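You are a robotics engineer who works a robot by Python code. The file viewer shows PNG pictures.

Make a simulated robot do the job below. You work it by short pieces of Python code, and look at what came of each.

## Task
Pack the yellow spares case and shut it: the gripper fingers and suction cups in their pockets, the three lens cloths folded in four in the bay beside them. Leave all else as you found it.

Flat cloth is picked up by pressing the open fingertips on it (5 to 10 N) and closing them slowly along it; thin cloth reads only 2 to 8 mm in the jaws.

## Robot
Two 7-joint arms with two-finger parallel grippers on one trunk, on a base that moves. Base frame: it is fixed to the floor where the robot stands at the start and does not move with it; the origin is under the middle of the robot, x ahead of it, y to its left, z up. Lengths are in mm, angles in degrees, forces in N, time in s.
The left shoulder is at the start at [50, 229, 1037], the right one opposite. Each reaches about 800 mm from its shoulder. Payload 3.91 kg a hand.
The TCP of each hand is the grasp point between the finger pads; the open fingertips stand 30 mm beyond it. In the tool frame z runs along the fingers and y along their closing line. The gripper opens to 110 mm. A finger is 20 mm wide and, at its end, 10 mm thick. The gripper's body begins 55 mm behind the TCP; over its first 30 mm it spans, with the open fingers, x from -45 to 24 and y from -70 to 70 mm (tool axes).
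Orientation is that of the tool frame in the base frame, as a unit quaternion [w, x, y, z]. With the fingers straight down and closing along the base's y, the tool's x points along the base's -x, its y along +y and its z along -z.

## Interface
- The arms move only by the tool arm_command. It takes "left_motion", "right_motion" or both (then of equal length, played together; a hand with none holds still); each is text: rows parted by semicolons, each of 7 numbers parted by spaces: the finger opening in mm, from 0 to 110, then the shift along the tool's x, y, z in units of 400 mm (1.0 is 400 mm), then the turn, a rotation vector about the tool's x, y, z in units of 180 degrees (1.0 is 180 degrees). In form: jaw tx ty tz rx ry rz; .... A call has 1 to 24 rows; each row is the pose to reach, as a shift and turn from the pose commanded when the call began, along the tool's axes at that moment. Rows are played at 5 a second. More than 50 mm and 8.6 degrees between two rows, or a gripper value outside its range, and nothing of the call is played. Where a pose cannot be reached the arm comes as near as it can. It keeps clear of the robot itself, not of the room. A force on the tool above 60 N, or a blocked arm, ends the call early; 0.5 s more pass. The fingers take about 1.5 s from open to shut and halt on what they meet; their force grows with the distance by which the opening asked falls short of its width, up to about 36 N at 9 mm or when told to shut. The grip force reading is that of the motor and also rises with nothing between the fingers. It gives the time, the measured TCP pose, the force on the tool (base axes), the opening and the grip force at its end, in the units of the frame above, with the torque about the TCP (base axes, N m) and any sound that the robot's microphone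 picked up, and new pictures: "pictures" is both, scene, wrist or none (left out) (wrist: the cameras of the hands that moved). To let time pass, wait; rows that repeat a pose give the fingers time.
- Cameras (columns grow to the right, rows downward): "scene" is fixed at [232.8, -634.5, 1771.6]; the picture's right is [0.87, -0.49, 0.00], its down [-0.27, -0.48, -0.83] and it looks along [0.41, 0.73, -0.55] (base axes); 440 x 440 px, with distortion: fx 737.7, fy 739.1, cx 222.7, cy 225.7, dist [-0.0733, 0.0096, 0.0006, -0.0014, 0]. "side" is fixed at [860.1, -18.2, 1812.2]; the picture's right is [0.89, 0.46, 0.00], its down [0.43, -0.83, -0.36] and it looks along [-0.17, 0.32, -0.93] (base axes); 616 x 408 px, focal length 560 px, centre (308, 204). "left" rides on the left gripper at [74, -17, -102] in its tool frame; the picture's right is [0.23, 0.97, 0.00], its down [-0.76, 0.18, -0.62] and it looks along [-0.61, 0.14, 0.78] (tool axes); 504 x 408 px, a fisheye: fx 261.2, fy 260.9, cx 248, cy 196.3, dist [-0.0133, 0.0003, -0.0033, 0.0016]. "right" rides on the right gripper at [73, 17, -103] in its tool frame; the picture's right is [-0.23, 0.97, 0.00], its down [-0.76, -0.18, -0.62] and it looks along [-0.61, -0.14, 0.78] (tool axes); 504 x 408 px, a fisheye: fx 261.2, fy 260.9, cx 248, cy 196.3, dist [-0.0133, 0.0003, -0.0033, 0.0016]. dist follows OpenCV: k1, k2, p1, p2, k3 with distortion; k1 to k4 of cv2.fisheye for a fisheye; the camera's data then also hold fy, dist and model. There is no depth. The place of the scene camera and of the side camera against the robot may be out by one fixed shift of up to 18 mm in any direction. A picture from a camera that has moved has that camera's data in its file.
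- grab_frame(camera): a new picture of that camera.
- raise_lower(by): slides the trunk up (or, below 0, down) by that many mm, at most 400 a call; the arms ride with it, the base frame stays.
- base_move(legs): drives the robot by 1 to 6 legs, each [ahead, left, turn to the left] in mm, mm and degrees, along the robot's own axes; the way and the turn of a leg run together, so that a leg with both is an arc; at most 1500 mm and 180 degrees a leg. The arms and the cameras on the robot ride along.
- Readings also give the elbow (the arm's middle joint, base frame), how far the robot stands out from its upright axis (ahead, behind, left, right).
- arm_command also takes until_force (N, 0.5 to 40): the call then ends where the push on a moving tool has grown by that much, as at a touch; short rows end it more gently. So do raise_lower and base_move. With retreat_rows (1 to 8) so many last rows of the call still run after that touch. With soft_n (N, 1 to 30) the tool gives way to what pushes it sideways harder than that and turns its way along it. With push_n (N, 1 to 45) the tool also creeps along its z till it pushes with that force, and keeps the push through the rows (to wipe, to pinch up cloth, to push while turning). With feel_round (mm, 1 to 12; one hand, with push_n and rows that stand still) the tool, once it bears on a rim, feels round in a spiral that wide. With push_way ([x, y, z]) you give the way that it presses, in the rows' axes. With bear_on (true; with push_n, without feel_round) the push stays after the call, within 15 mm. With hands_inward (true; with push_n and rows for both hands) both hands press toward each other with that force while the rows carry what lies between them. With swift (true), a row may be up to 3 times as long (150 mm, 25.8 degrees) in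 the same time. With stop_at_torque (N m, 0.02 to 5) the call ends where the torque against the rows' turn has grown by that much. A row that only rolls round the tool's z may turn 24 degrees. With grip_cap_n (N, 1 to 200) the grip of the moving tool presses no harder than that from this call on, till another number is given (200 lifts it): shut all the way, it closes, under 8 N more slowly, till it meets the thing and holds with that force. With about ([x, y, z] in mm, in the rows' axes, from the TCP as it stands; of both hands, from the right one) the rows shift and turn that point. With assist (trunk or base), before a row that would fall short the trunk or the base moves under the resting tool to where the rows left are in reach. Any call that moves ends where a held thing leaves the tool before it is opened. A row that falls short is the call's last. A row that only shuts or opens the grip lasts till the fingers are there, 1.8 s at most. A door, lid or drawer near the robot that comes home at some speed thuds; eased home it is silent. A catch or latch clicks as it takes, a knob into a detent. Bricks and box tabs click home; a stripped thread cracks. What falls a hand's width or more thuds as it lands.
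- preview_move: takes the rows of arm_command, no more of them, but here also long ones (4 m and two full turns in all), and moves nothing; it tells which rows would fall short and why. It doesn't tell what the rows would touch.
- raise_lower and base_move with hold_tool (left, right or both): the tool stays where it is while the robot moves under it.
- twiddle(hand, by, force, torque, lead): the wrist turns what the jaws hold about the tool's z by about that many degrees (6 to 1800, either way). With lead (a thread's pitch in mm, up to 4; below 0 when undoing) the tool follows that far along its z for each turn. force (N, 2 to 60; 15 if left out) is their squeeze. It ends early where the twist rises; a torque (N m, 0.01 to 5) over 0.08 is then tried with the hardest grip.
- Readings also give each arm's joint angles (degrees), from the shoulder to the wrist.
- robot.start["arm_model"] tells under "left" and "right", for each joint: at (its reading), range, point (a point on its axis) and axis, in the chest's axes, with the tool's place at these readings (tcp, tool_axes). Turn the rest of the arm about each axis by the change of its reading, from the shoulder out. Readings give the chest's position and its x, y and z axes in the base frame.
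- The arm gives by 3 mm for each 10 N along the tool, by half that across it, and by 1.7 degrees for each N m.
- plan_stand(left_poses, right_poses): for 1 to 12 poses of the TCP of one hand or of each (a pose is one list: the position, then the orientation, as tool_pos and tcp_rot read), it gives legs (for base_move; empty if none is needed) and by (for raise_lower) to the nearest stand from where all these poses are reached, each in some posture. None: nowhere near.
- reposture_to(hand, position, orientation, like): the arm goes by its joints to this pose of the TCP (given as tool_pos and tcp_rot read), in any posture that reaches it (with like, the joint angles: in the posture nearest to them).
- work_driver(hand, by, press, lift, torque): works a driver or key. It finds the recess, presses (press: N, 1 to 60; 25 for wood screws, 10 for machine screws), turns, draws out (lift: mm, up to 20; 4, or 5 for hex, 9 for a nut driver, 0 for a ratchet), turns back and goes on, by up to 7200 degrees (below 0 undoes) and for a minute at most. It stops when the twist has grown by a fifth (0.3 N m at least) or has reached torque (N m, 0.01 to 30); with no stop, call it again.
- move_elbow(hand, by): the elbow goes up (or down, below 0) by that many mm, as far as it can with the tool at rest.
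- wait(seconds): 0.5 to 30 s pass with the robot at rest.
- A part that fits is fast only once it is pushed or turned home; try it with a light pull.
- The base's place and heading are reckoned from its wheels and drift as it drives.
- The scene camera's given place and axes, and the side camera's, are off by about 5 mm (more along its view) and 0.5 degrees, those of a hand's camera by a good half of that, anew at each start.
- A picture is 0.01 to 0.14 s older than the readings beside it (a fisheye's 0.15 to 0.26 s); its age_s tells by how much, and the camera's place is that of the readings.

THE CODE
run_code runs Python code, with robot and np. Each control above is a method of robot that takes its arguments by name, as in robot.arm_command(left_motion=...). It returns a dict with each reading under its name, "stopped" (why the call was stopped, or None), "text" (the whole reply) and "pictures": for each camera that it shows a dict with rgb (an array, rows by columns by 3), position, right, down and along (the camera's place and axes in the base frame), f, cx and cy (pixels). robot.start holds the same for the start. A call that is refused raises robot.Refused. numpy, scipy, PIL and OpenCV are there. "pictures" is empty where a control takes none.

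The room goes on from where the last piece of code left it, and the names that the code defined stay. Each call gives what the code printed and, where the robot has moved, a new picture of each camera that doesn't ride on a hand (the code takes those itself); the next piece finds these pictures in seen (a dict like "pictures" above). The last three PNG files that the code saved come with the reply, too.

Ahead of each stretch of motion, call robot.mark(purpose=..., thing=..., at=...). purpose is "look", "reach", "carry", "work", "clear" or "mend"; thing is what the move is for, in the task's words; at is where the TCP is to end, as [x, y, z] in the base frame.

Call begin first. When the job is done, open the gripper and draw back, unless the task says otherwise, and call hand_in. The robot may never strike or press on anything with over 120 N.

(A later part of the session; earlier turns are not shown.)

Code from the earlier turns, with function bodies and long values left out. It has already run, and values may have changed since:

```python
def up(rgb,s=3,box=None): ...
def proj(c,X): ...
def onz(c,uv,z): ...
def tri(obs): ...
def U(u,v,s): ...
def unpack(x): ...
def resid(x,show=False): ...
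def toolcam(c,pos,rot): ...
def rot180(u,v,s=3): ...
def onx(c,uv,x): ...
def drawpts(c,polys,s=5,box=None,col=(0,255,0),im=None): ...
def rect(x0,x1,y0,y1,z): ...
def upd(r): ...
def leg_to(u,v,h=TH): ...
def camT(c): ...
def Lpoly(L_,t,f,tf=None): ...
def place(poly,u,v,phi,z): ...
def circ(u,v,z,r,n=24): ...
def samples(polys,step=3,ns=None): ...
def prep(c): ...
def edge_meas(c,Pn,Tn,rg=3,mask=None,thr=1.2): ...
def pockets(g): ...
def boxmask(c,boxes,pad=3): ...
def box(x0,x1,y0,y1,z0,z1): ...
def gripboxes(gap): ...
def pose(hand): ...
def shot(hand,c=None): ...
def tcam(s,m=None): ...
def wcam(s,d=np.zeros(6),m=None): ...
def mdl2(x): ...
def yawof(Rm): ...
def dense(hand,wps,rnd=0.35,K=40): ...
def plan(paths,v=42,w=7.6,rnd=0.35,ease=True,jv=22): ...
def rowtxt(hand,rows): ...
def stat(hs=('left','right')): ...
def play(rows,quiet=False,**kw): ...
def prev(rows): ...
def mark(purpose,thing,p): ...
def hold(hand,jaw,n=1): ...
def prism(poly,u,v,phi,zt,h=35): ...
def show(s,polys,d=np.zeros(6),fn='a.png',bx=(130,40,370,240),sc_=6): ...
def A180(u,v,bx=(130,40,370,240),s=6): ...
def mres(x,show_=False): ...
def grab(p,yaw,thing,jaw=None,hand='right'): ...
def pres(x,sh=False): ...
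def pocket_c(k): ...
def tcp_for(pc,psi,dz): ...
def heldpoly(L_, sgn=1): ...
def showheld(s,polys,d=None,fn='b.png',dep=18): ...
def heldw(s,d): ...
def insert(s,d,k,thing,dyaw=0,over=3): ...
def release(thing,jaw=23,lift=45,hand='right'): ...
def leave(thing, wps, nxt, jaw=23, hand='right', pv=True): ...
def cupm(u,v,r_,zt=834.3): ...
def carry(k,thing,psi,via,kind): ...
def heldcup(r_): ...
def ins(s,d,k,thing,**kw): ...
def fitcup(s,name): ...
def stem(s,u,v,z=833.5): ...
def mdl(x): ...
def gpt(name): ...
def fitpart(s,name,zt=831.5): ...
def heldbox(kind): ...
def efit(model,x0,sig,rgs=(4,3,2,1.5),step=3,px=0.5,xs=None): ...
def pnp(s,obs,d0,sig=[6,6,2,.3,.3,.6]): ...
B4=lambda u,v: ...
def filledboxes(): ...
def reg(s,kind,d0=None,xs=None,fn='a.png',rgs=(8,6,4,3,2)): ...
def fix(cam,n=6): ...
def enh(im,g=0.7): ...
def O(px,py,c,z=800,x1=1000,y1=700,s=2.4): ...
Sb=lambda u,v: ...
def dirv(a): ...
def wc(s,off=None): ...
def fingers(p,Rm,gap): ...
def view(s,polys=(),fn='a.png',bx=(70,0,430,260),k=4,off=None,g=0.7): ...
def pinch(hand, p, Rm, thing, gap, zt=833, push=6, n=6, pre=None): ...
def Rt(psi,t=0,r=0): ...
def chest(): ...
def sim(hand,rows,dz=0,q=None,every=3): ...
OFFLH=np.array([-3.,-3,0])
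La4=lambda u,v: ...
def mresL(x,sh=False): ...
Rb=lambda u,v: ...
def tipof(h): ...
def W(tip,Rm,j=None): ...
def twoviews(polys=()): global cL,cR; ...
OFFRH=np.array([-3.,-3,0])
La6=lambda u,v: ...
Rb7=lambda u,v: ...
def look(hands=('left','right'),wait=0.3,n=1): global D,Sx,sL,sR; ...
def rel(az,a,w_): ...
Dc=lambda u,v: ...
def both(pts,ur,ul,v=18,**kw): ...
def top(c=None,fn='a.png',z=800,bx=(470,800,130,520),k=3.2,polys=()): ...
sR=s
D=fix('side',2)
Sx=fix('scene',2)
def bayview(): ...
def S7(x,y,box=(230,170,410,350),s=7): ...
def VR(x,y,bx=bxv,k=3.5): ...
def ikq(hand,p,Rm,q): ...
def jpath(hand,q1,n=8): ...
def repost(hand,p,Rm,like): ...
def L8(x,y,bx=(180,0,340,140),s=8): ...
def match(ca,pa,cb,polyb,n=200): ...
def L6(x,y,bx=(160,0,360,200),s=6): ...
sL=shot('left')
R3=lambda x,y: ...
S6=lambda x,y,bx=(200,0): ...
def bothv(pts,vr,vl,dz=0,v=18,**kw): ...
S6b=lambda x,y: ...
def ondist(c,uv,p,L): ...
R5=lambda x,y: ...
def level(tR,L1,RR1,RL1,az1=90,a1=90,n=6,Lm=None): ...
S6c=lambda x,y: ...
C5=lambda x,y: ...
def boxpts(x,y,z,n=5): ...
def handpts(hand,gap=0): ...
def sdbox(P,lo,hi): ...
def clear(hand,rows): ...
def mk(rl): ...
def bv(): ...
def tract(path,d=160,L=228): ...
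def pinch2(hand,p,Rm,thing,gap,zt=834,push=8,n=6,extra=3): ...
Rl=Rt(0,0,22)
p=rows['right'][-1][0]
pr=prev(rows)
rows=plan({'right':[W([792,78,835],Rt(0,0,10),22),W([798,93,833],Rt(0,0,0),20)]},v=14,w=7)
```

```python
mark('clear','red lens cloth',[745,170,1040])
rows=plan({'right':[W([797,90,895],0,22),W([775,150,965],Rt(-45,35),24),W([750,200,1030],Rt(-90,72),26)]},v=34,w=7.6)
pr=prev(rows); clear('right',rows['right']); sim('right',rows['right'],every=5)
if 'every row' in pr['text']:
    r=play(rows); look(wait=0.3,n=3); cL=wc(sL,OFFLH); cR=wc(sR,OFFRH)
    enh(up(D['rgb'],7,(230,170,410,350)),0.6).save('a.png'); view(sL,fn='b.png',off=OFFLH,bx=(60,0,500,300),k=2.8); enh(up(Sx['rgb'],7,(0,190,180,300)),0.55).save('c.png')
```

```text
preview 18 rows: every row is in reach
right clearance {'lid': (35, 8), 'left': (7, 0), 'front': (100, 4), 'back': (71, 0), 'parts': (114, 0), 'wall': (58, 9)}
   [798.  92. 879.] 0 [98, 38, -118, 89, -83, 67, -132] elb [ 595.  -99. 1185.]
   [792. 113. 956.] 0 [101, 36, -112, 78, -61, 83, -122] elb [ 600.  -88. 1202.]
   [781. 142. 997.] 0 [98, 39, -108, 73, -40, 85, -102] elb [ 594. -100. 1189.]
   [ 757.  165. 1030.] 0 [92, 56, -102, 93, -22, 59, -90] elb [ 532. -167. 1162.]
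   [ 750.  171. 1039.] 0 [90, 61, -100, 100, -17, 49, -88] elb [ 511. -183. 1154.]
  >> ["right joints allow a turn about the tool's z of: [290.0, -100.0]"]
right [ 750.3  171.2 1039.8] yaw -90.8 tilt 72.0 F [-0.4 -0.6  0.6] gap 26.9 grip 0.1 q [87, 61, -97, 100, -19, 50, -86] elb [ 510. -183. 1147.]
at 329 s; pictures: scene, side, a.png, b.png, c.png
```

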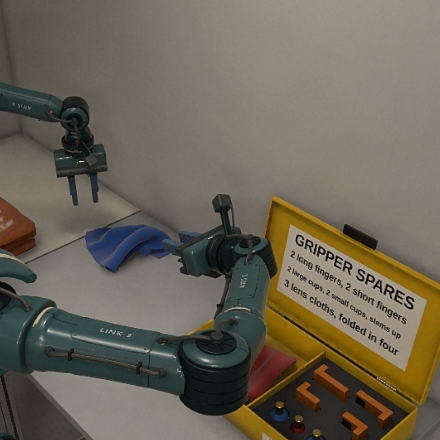

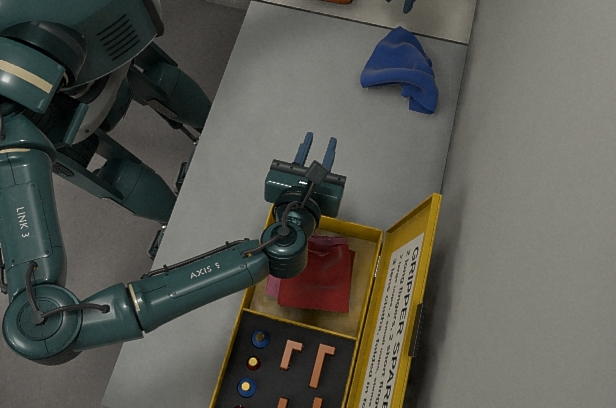

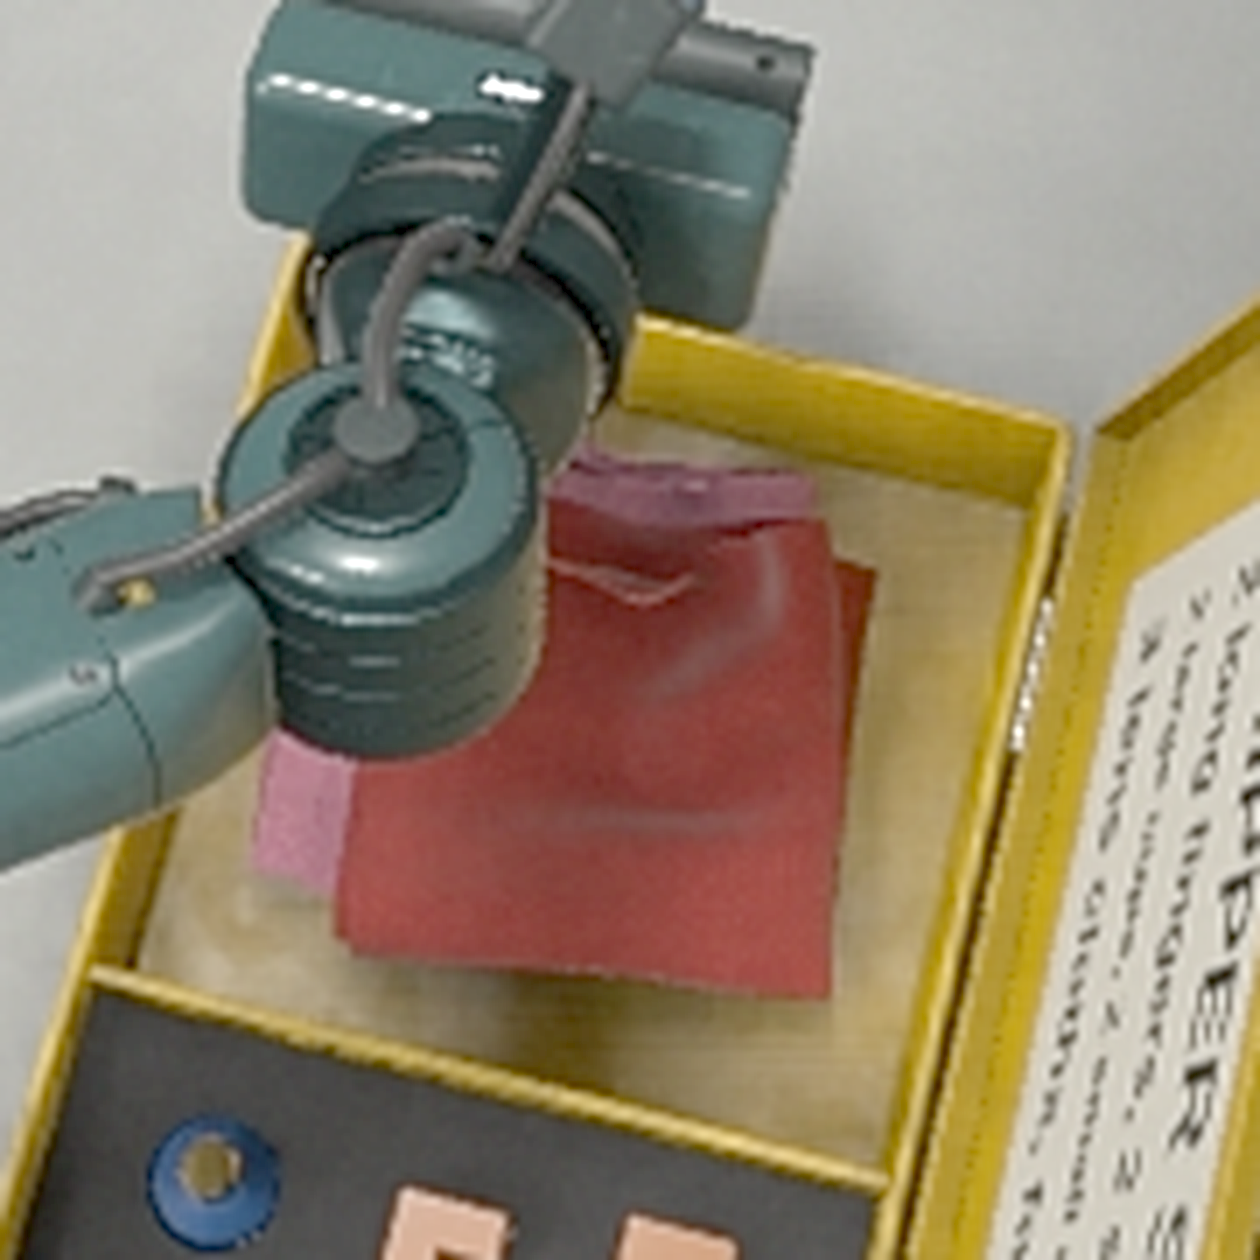

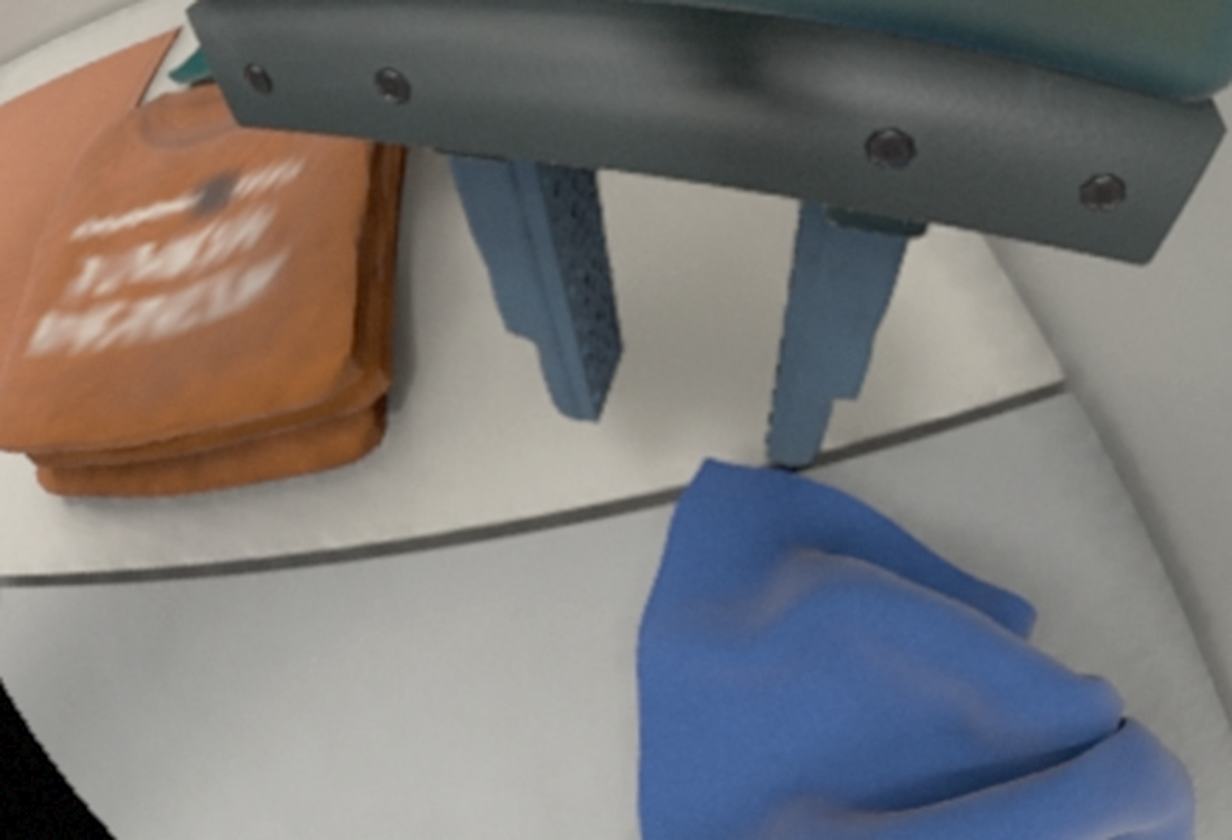

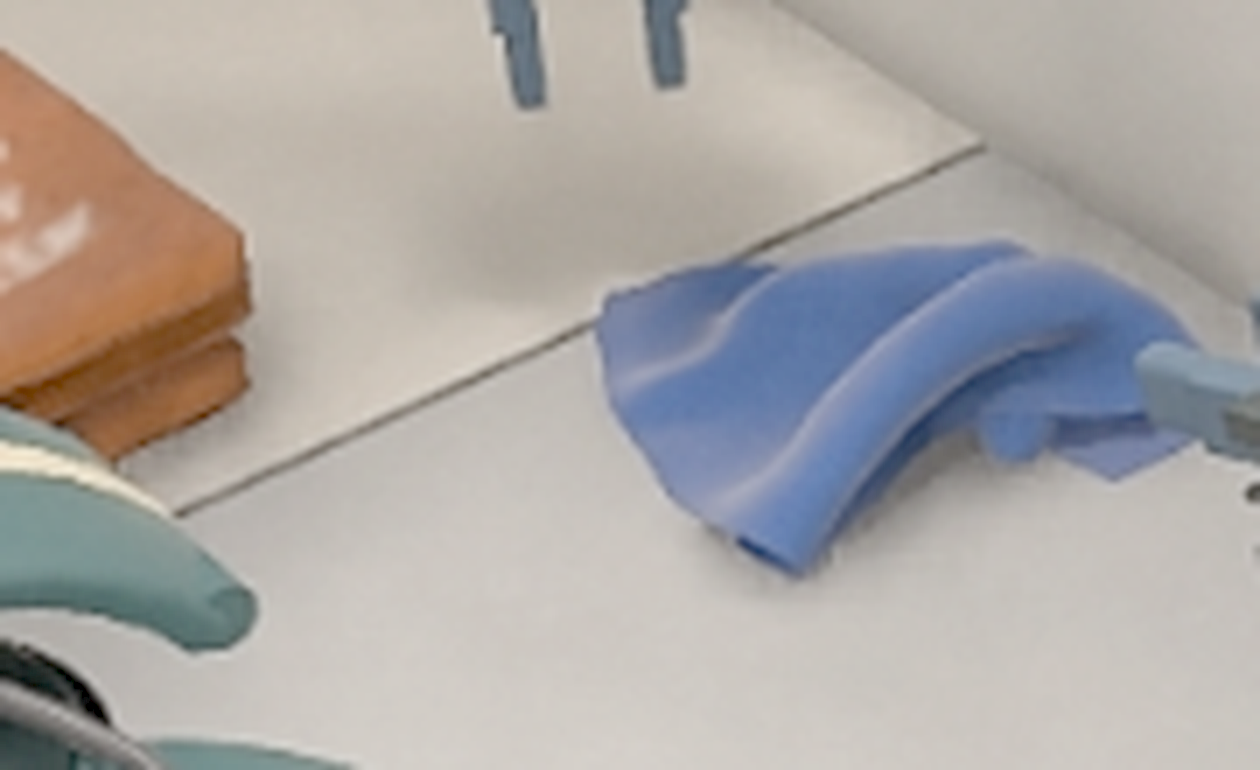

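```python
s=pinch2('left',[811,612.5],Rt(60,0),'blue lens cloth',34,zt=833,push=6,extra=1)
view(s,fn='b.png',off=OFFLH,bx=(130,20,370,220),k=5)
```

```text
>> ["left joints allow a turn about the tool's z of: [80.0, -260.0]"]
  >> ["left joints allow a turn about the tool's z of: [80.0, -260.0]"]
left [811.  612.  831.8] yaw 59.9 tilt 0.4 F [-1.5 -0.4  6. ] gap 7.2 grip 7.4 q [94, 43, -123, 79, -81, 61, -88] elb [ 577.  737. 1165.]
at 337 s; pictures: scene, side, b.png
```

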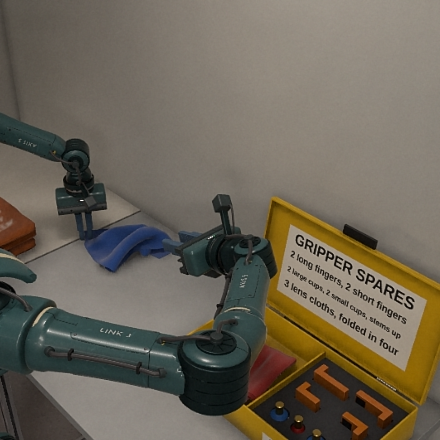

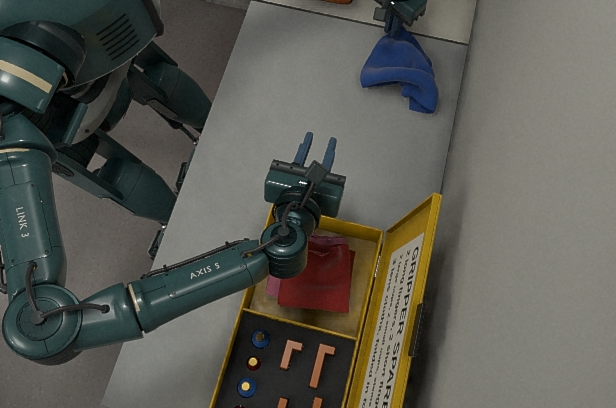

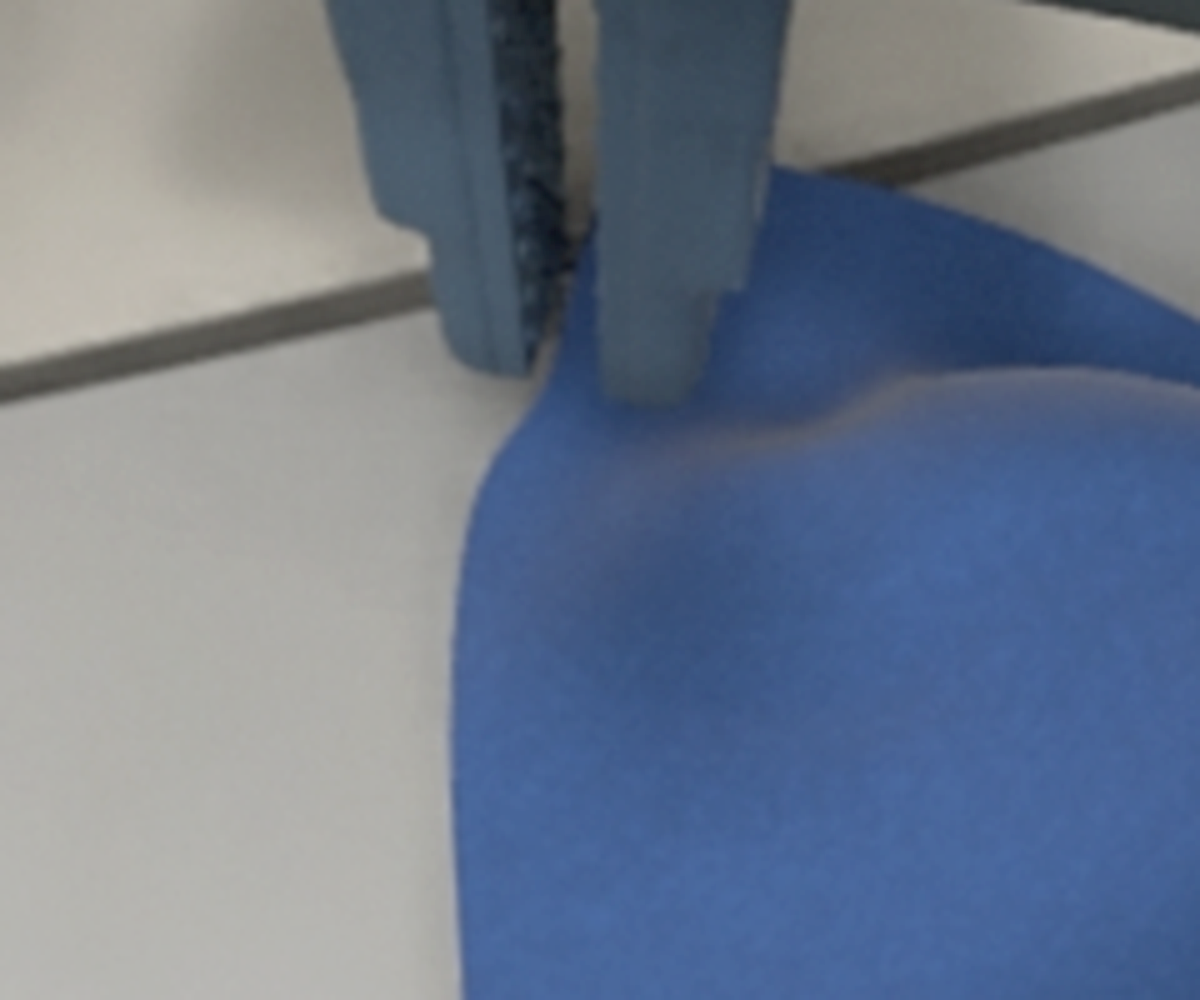

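```python
mark('mend','blue lens cloth',[808,605,855])
r=play(plan({'left':[W([811,612,810],60,14),W([808,605,828],70,34)]},v=18))
look(wait=0.3); cL=wc(sL,OFFLH)
top(cL,'a.png',bx=(760,900,540,680),k=7); view(sL,fn='b.png',off=OFFLH,bx=(130,0,390,220),k=4.5)
```

```text
>> ["left joints allow a turn about the tool's z of: [90.0, -250.0]"]
left [807.4 605.1 855.8] yaw 70.0 tilt 0.4 F [-0.4 -0.2 -0.2] gap 33.6 grip 0.1 q [97, 44, -123, 82, -80, 64, -76] elb [ 575.  739. 1177.]
at 338 s; pictures: scene, side, a.png, b.png
```

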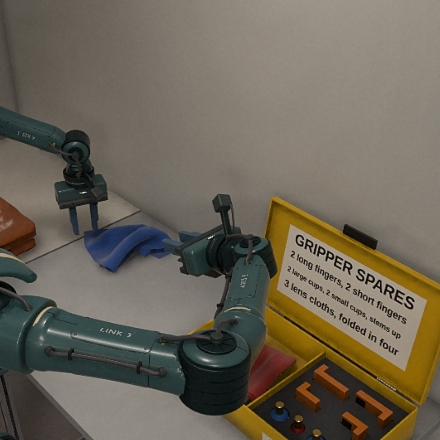

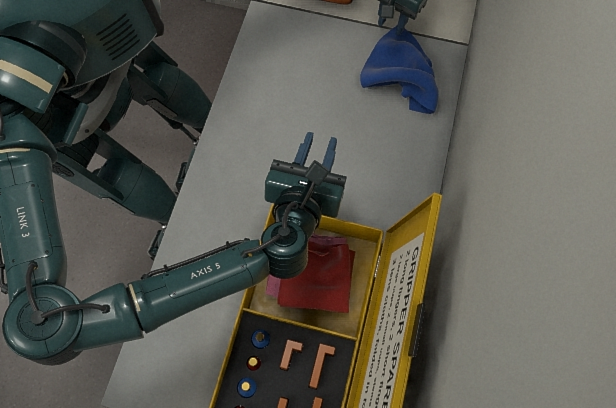

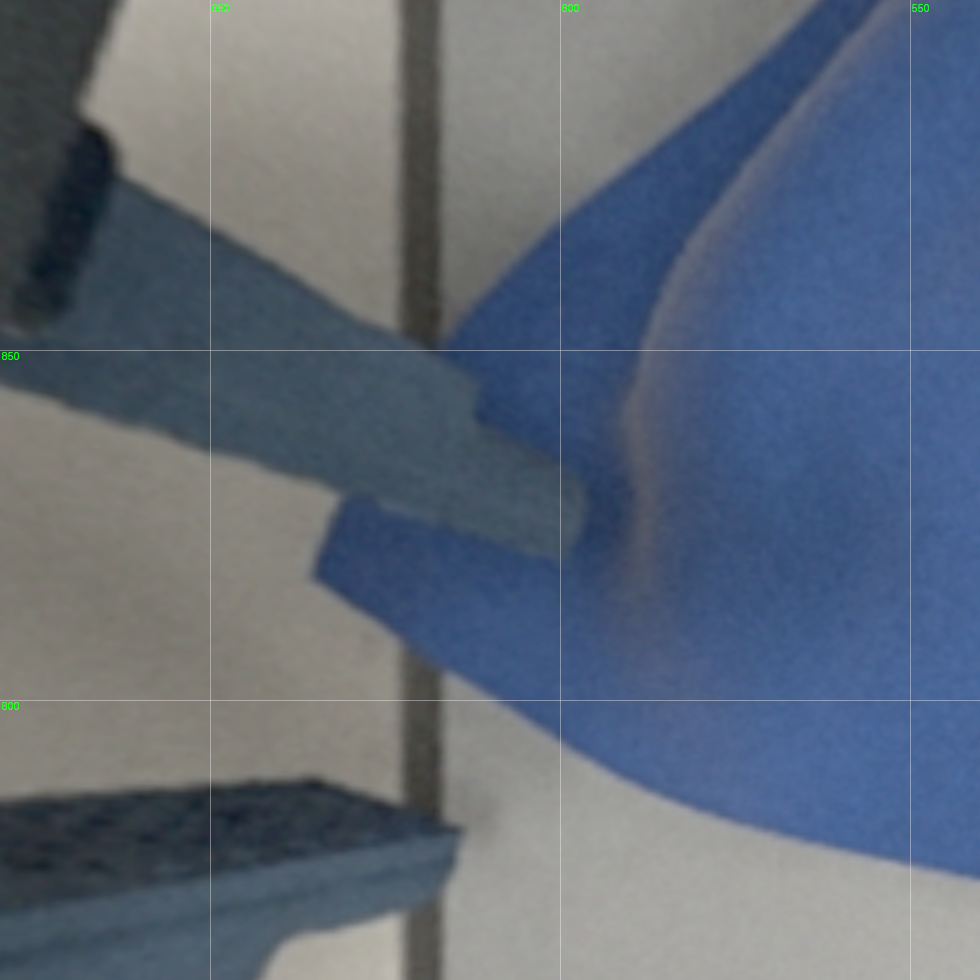

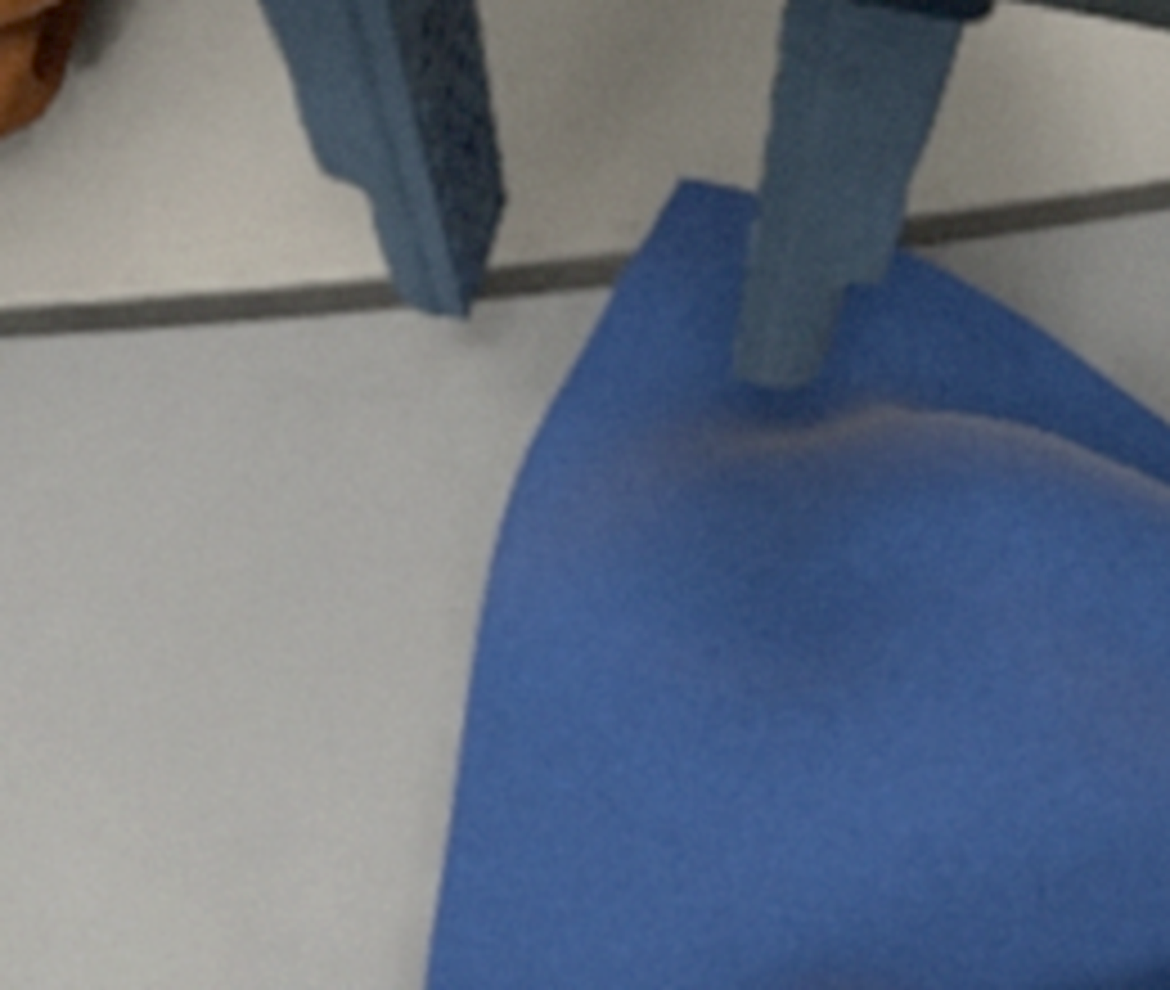

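```python
s=pinch2('left',[811,605],Rt(66,0),'blue lens cloth',34,zt=834,push=7,n=4,extra=1)
view(s,fn='b.png',off=OFFLH,bx=(130,20,370,220),k=5)
```

```text
>> ["left joints allow a turn about the tool's z of: [90.0, -260.0]"]
  >> ["left joints allow a turn about the tool's z of: [90.0, -260.0]"]
left [812.7 604.2 830.8] yaw 66.0 tilt 0.4 F [ 0.3 -1.4  7.7] gap 2.4 grip 26.8 q [94, 43, -122, 79, -81, 61, -80] elb [ 581.  734. 1163.]
at 342 s; pictures: scene, side, b.png
```

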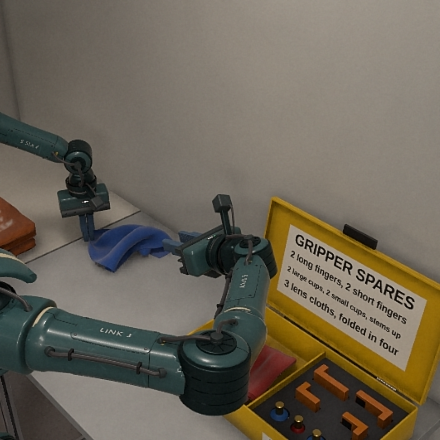

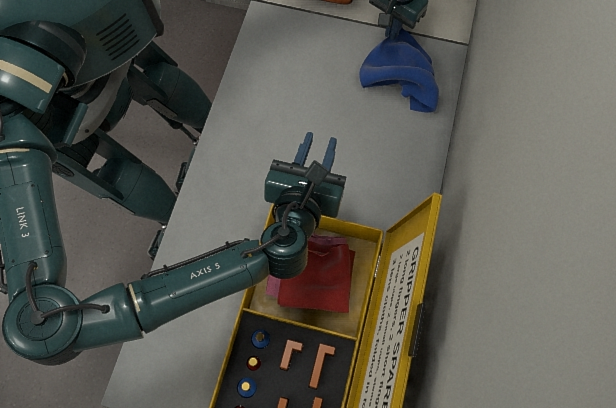

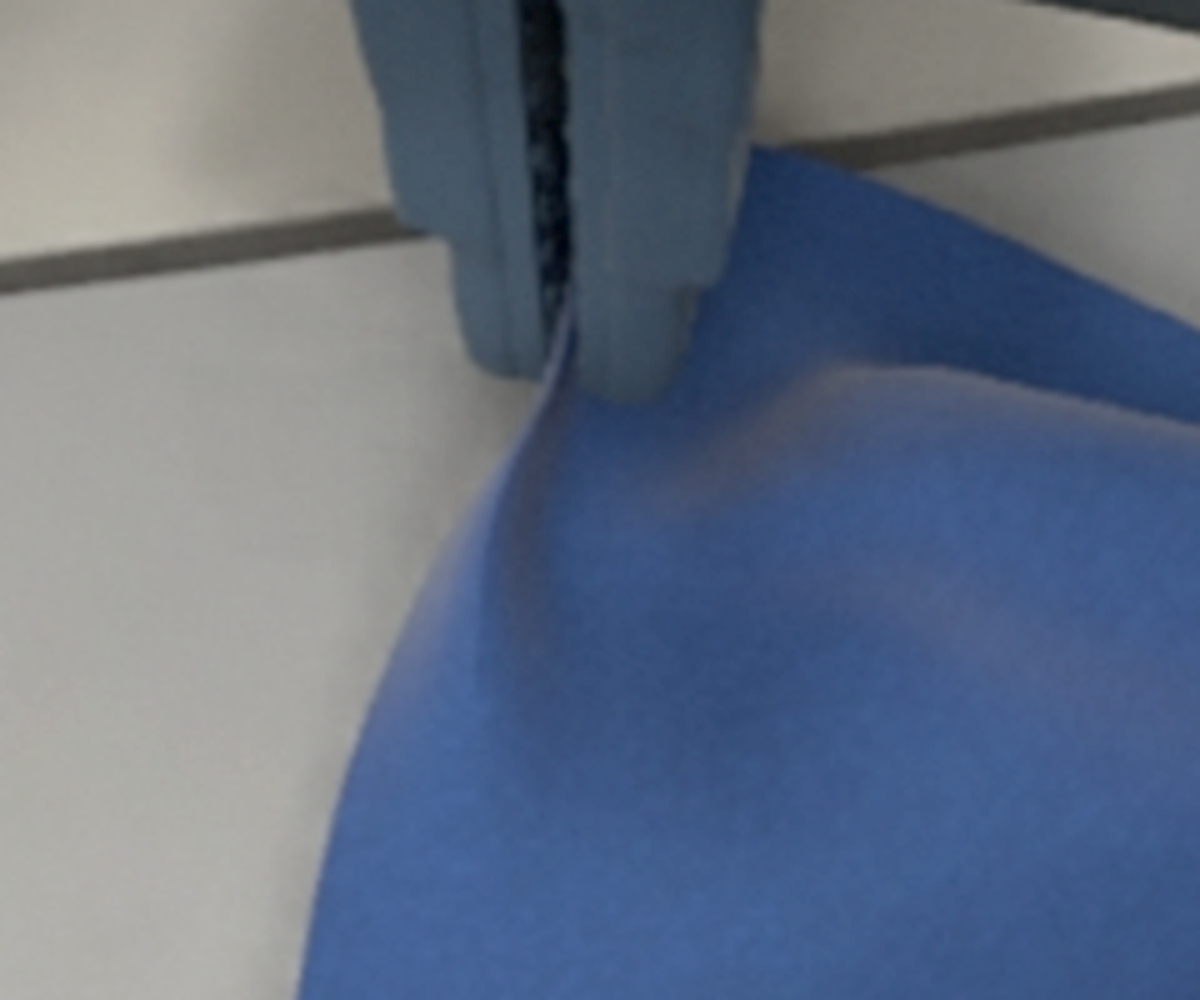

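```python
mark('carry','blue lens cloth',[750,410,1225])
rows=plan({'left':[W([815,585,900],70),W([805,520,1090],95),W([750,410,1195],120)]},v=34)
pr=prev(rows)
def Lr7(x,y): return A180(x,y,(190,0,360,170),7)
def lv():
    global cL,cR
    cL=wc(sL,OFFLH); cR=wc(sR,OFFRH)
    enh(up(sR['tc']['rgb'],6,(150,0,350,200)),0.5).save('a.png'); enh(up(D['rgb'],6,(260,0,430,170)),0.5).save('c.png')
    enh(up(sL['tc']['rgb'],7,(190,0,360,170)),0.5).rotate(180).save('b.png')
if 'every row' in pr['text']:
    r=play(rows); look(wait=2.0); lv()
```

```text
preview 15 rows: every row is in reach
  >> ["left joints allow a turn about the tool's z of: [170.0, -200.0]"]
left [ 751.6  411.8 1222. ] yaw 119.9 tilt 0.6 F [-0.3 -0.3 -0.2] gap 2.4 grip 26.8 q [134, 22, -109, 78, -50, 98, -8] elb [ 558.  633. 1358.]
at 347 s; pictures: scene, side, a.png, c.png, b.png
```

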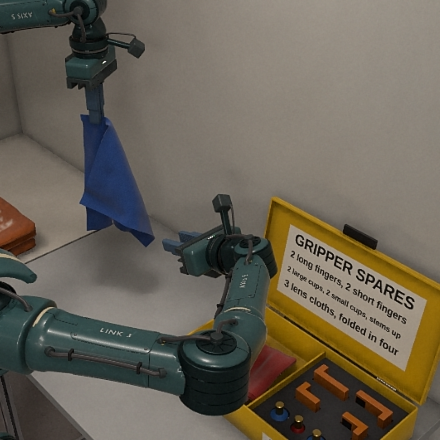

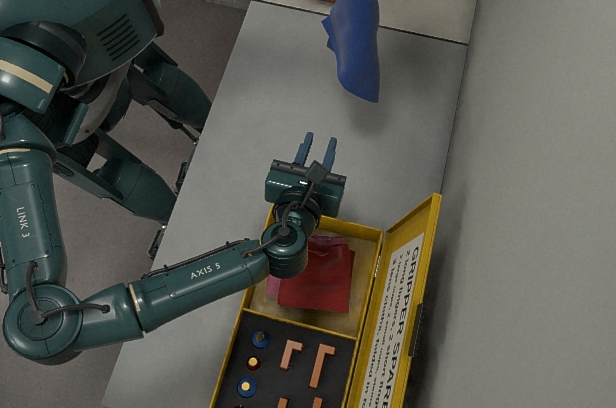

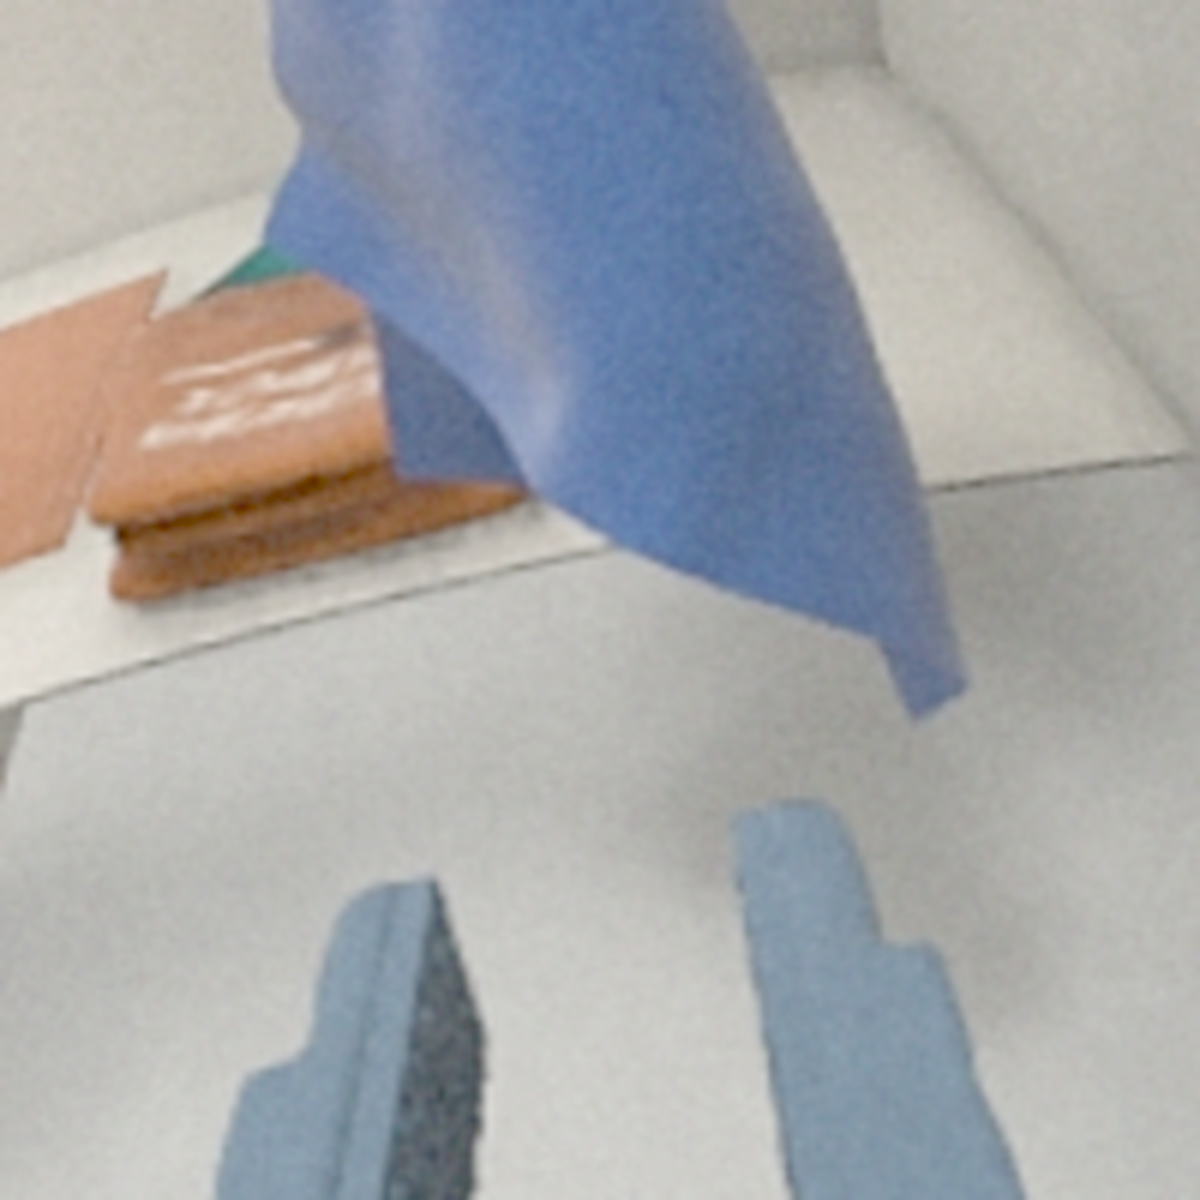

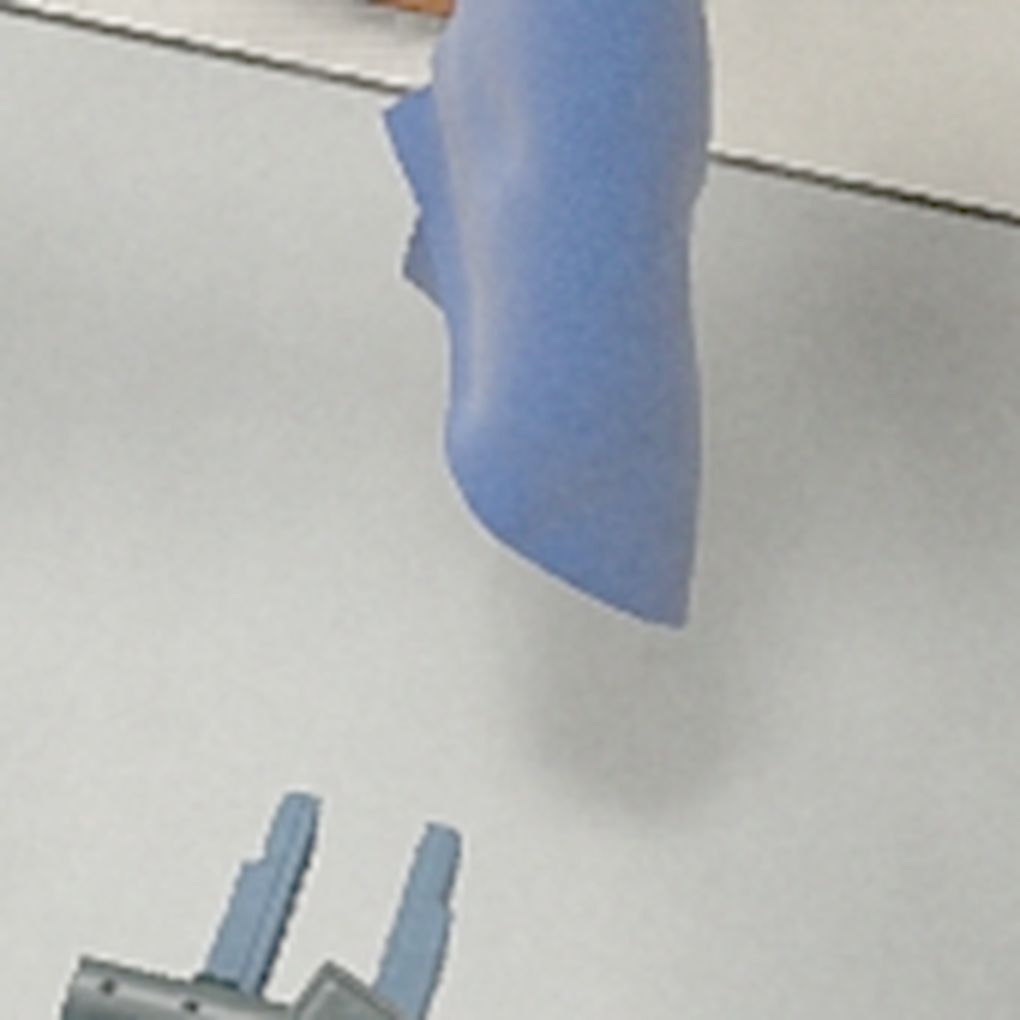

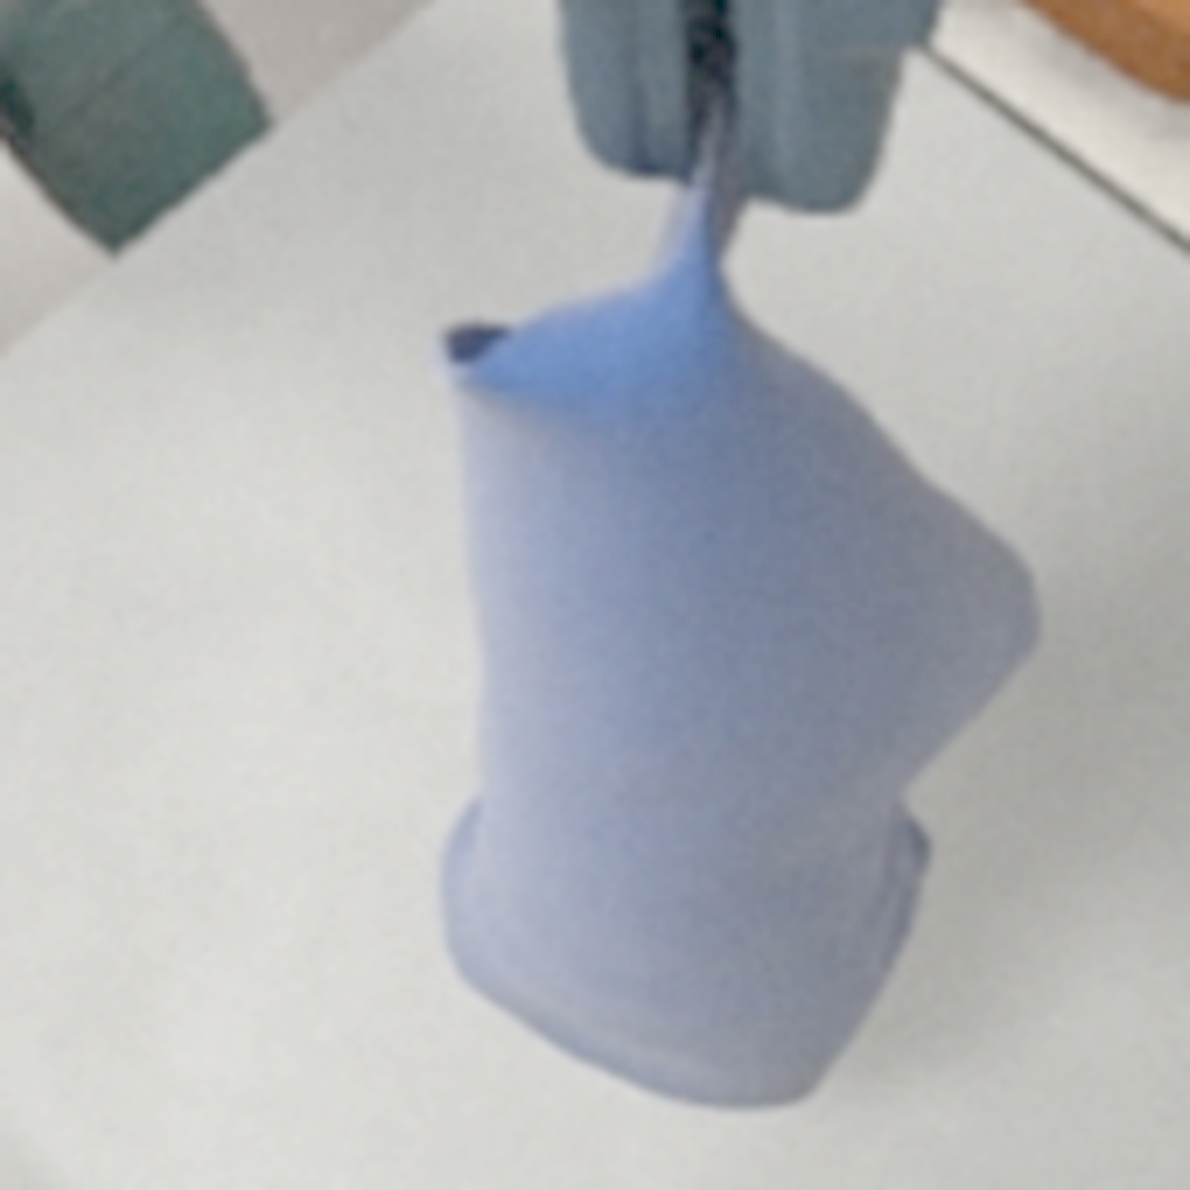

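```python
look(n=4); lv()
Ra6=lambda x,y:U(x,y,6)+np.array([150,0])
tL=tipof('left')+OFFLH; print(tL)
for nm,a,b in [('c1',(262,240),(383,110)),('c2',(398,478),(404,272)),('bottom',(918,722),(686,627))]:
    X,e=tri([(cR,Ra6(*a)),(D,S6b(*b))]); print(nm,X.round(),e,np.linalg.norm(X-tL).round(), (proj(Sx,X)-[60,100])*8)
enh(up(Sx['rgb'],8,(60,100,180,260)),0.45).save('b.png')
```

```text
[ 748.31589788  408.71177622 1192.00150138]
c1 [ 692.  425. 1025.] [[2.0, -0.8], [-1.6, -0.0]] 177.0 [123.11324993 830.68647222]
c2 [702. 422. 957.] [[1.5, -0.5], [-1.2, -0.1]] 240.0 [ 193.99731503 1051.77467001]
bottom [809. 359. 900.] [[3.7, 1.0], [-2.1, -1.7]] 302.0 [ 698.9412955  1178.25903587]
at 350 s; pictures: a.png, c.png, b.png
```

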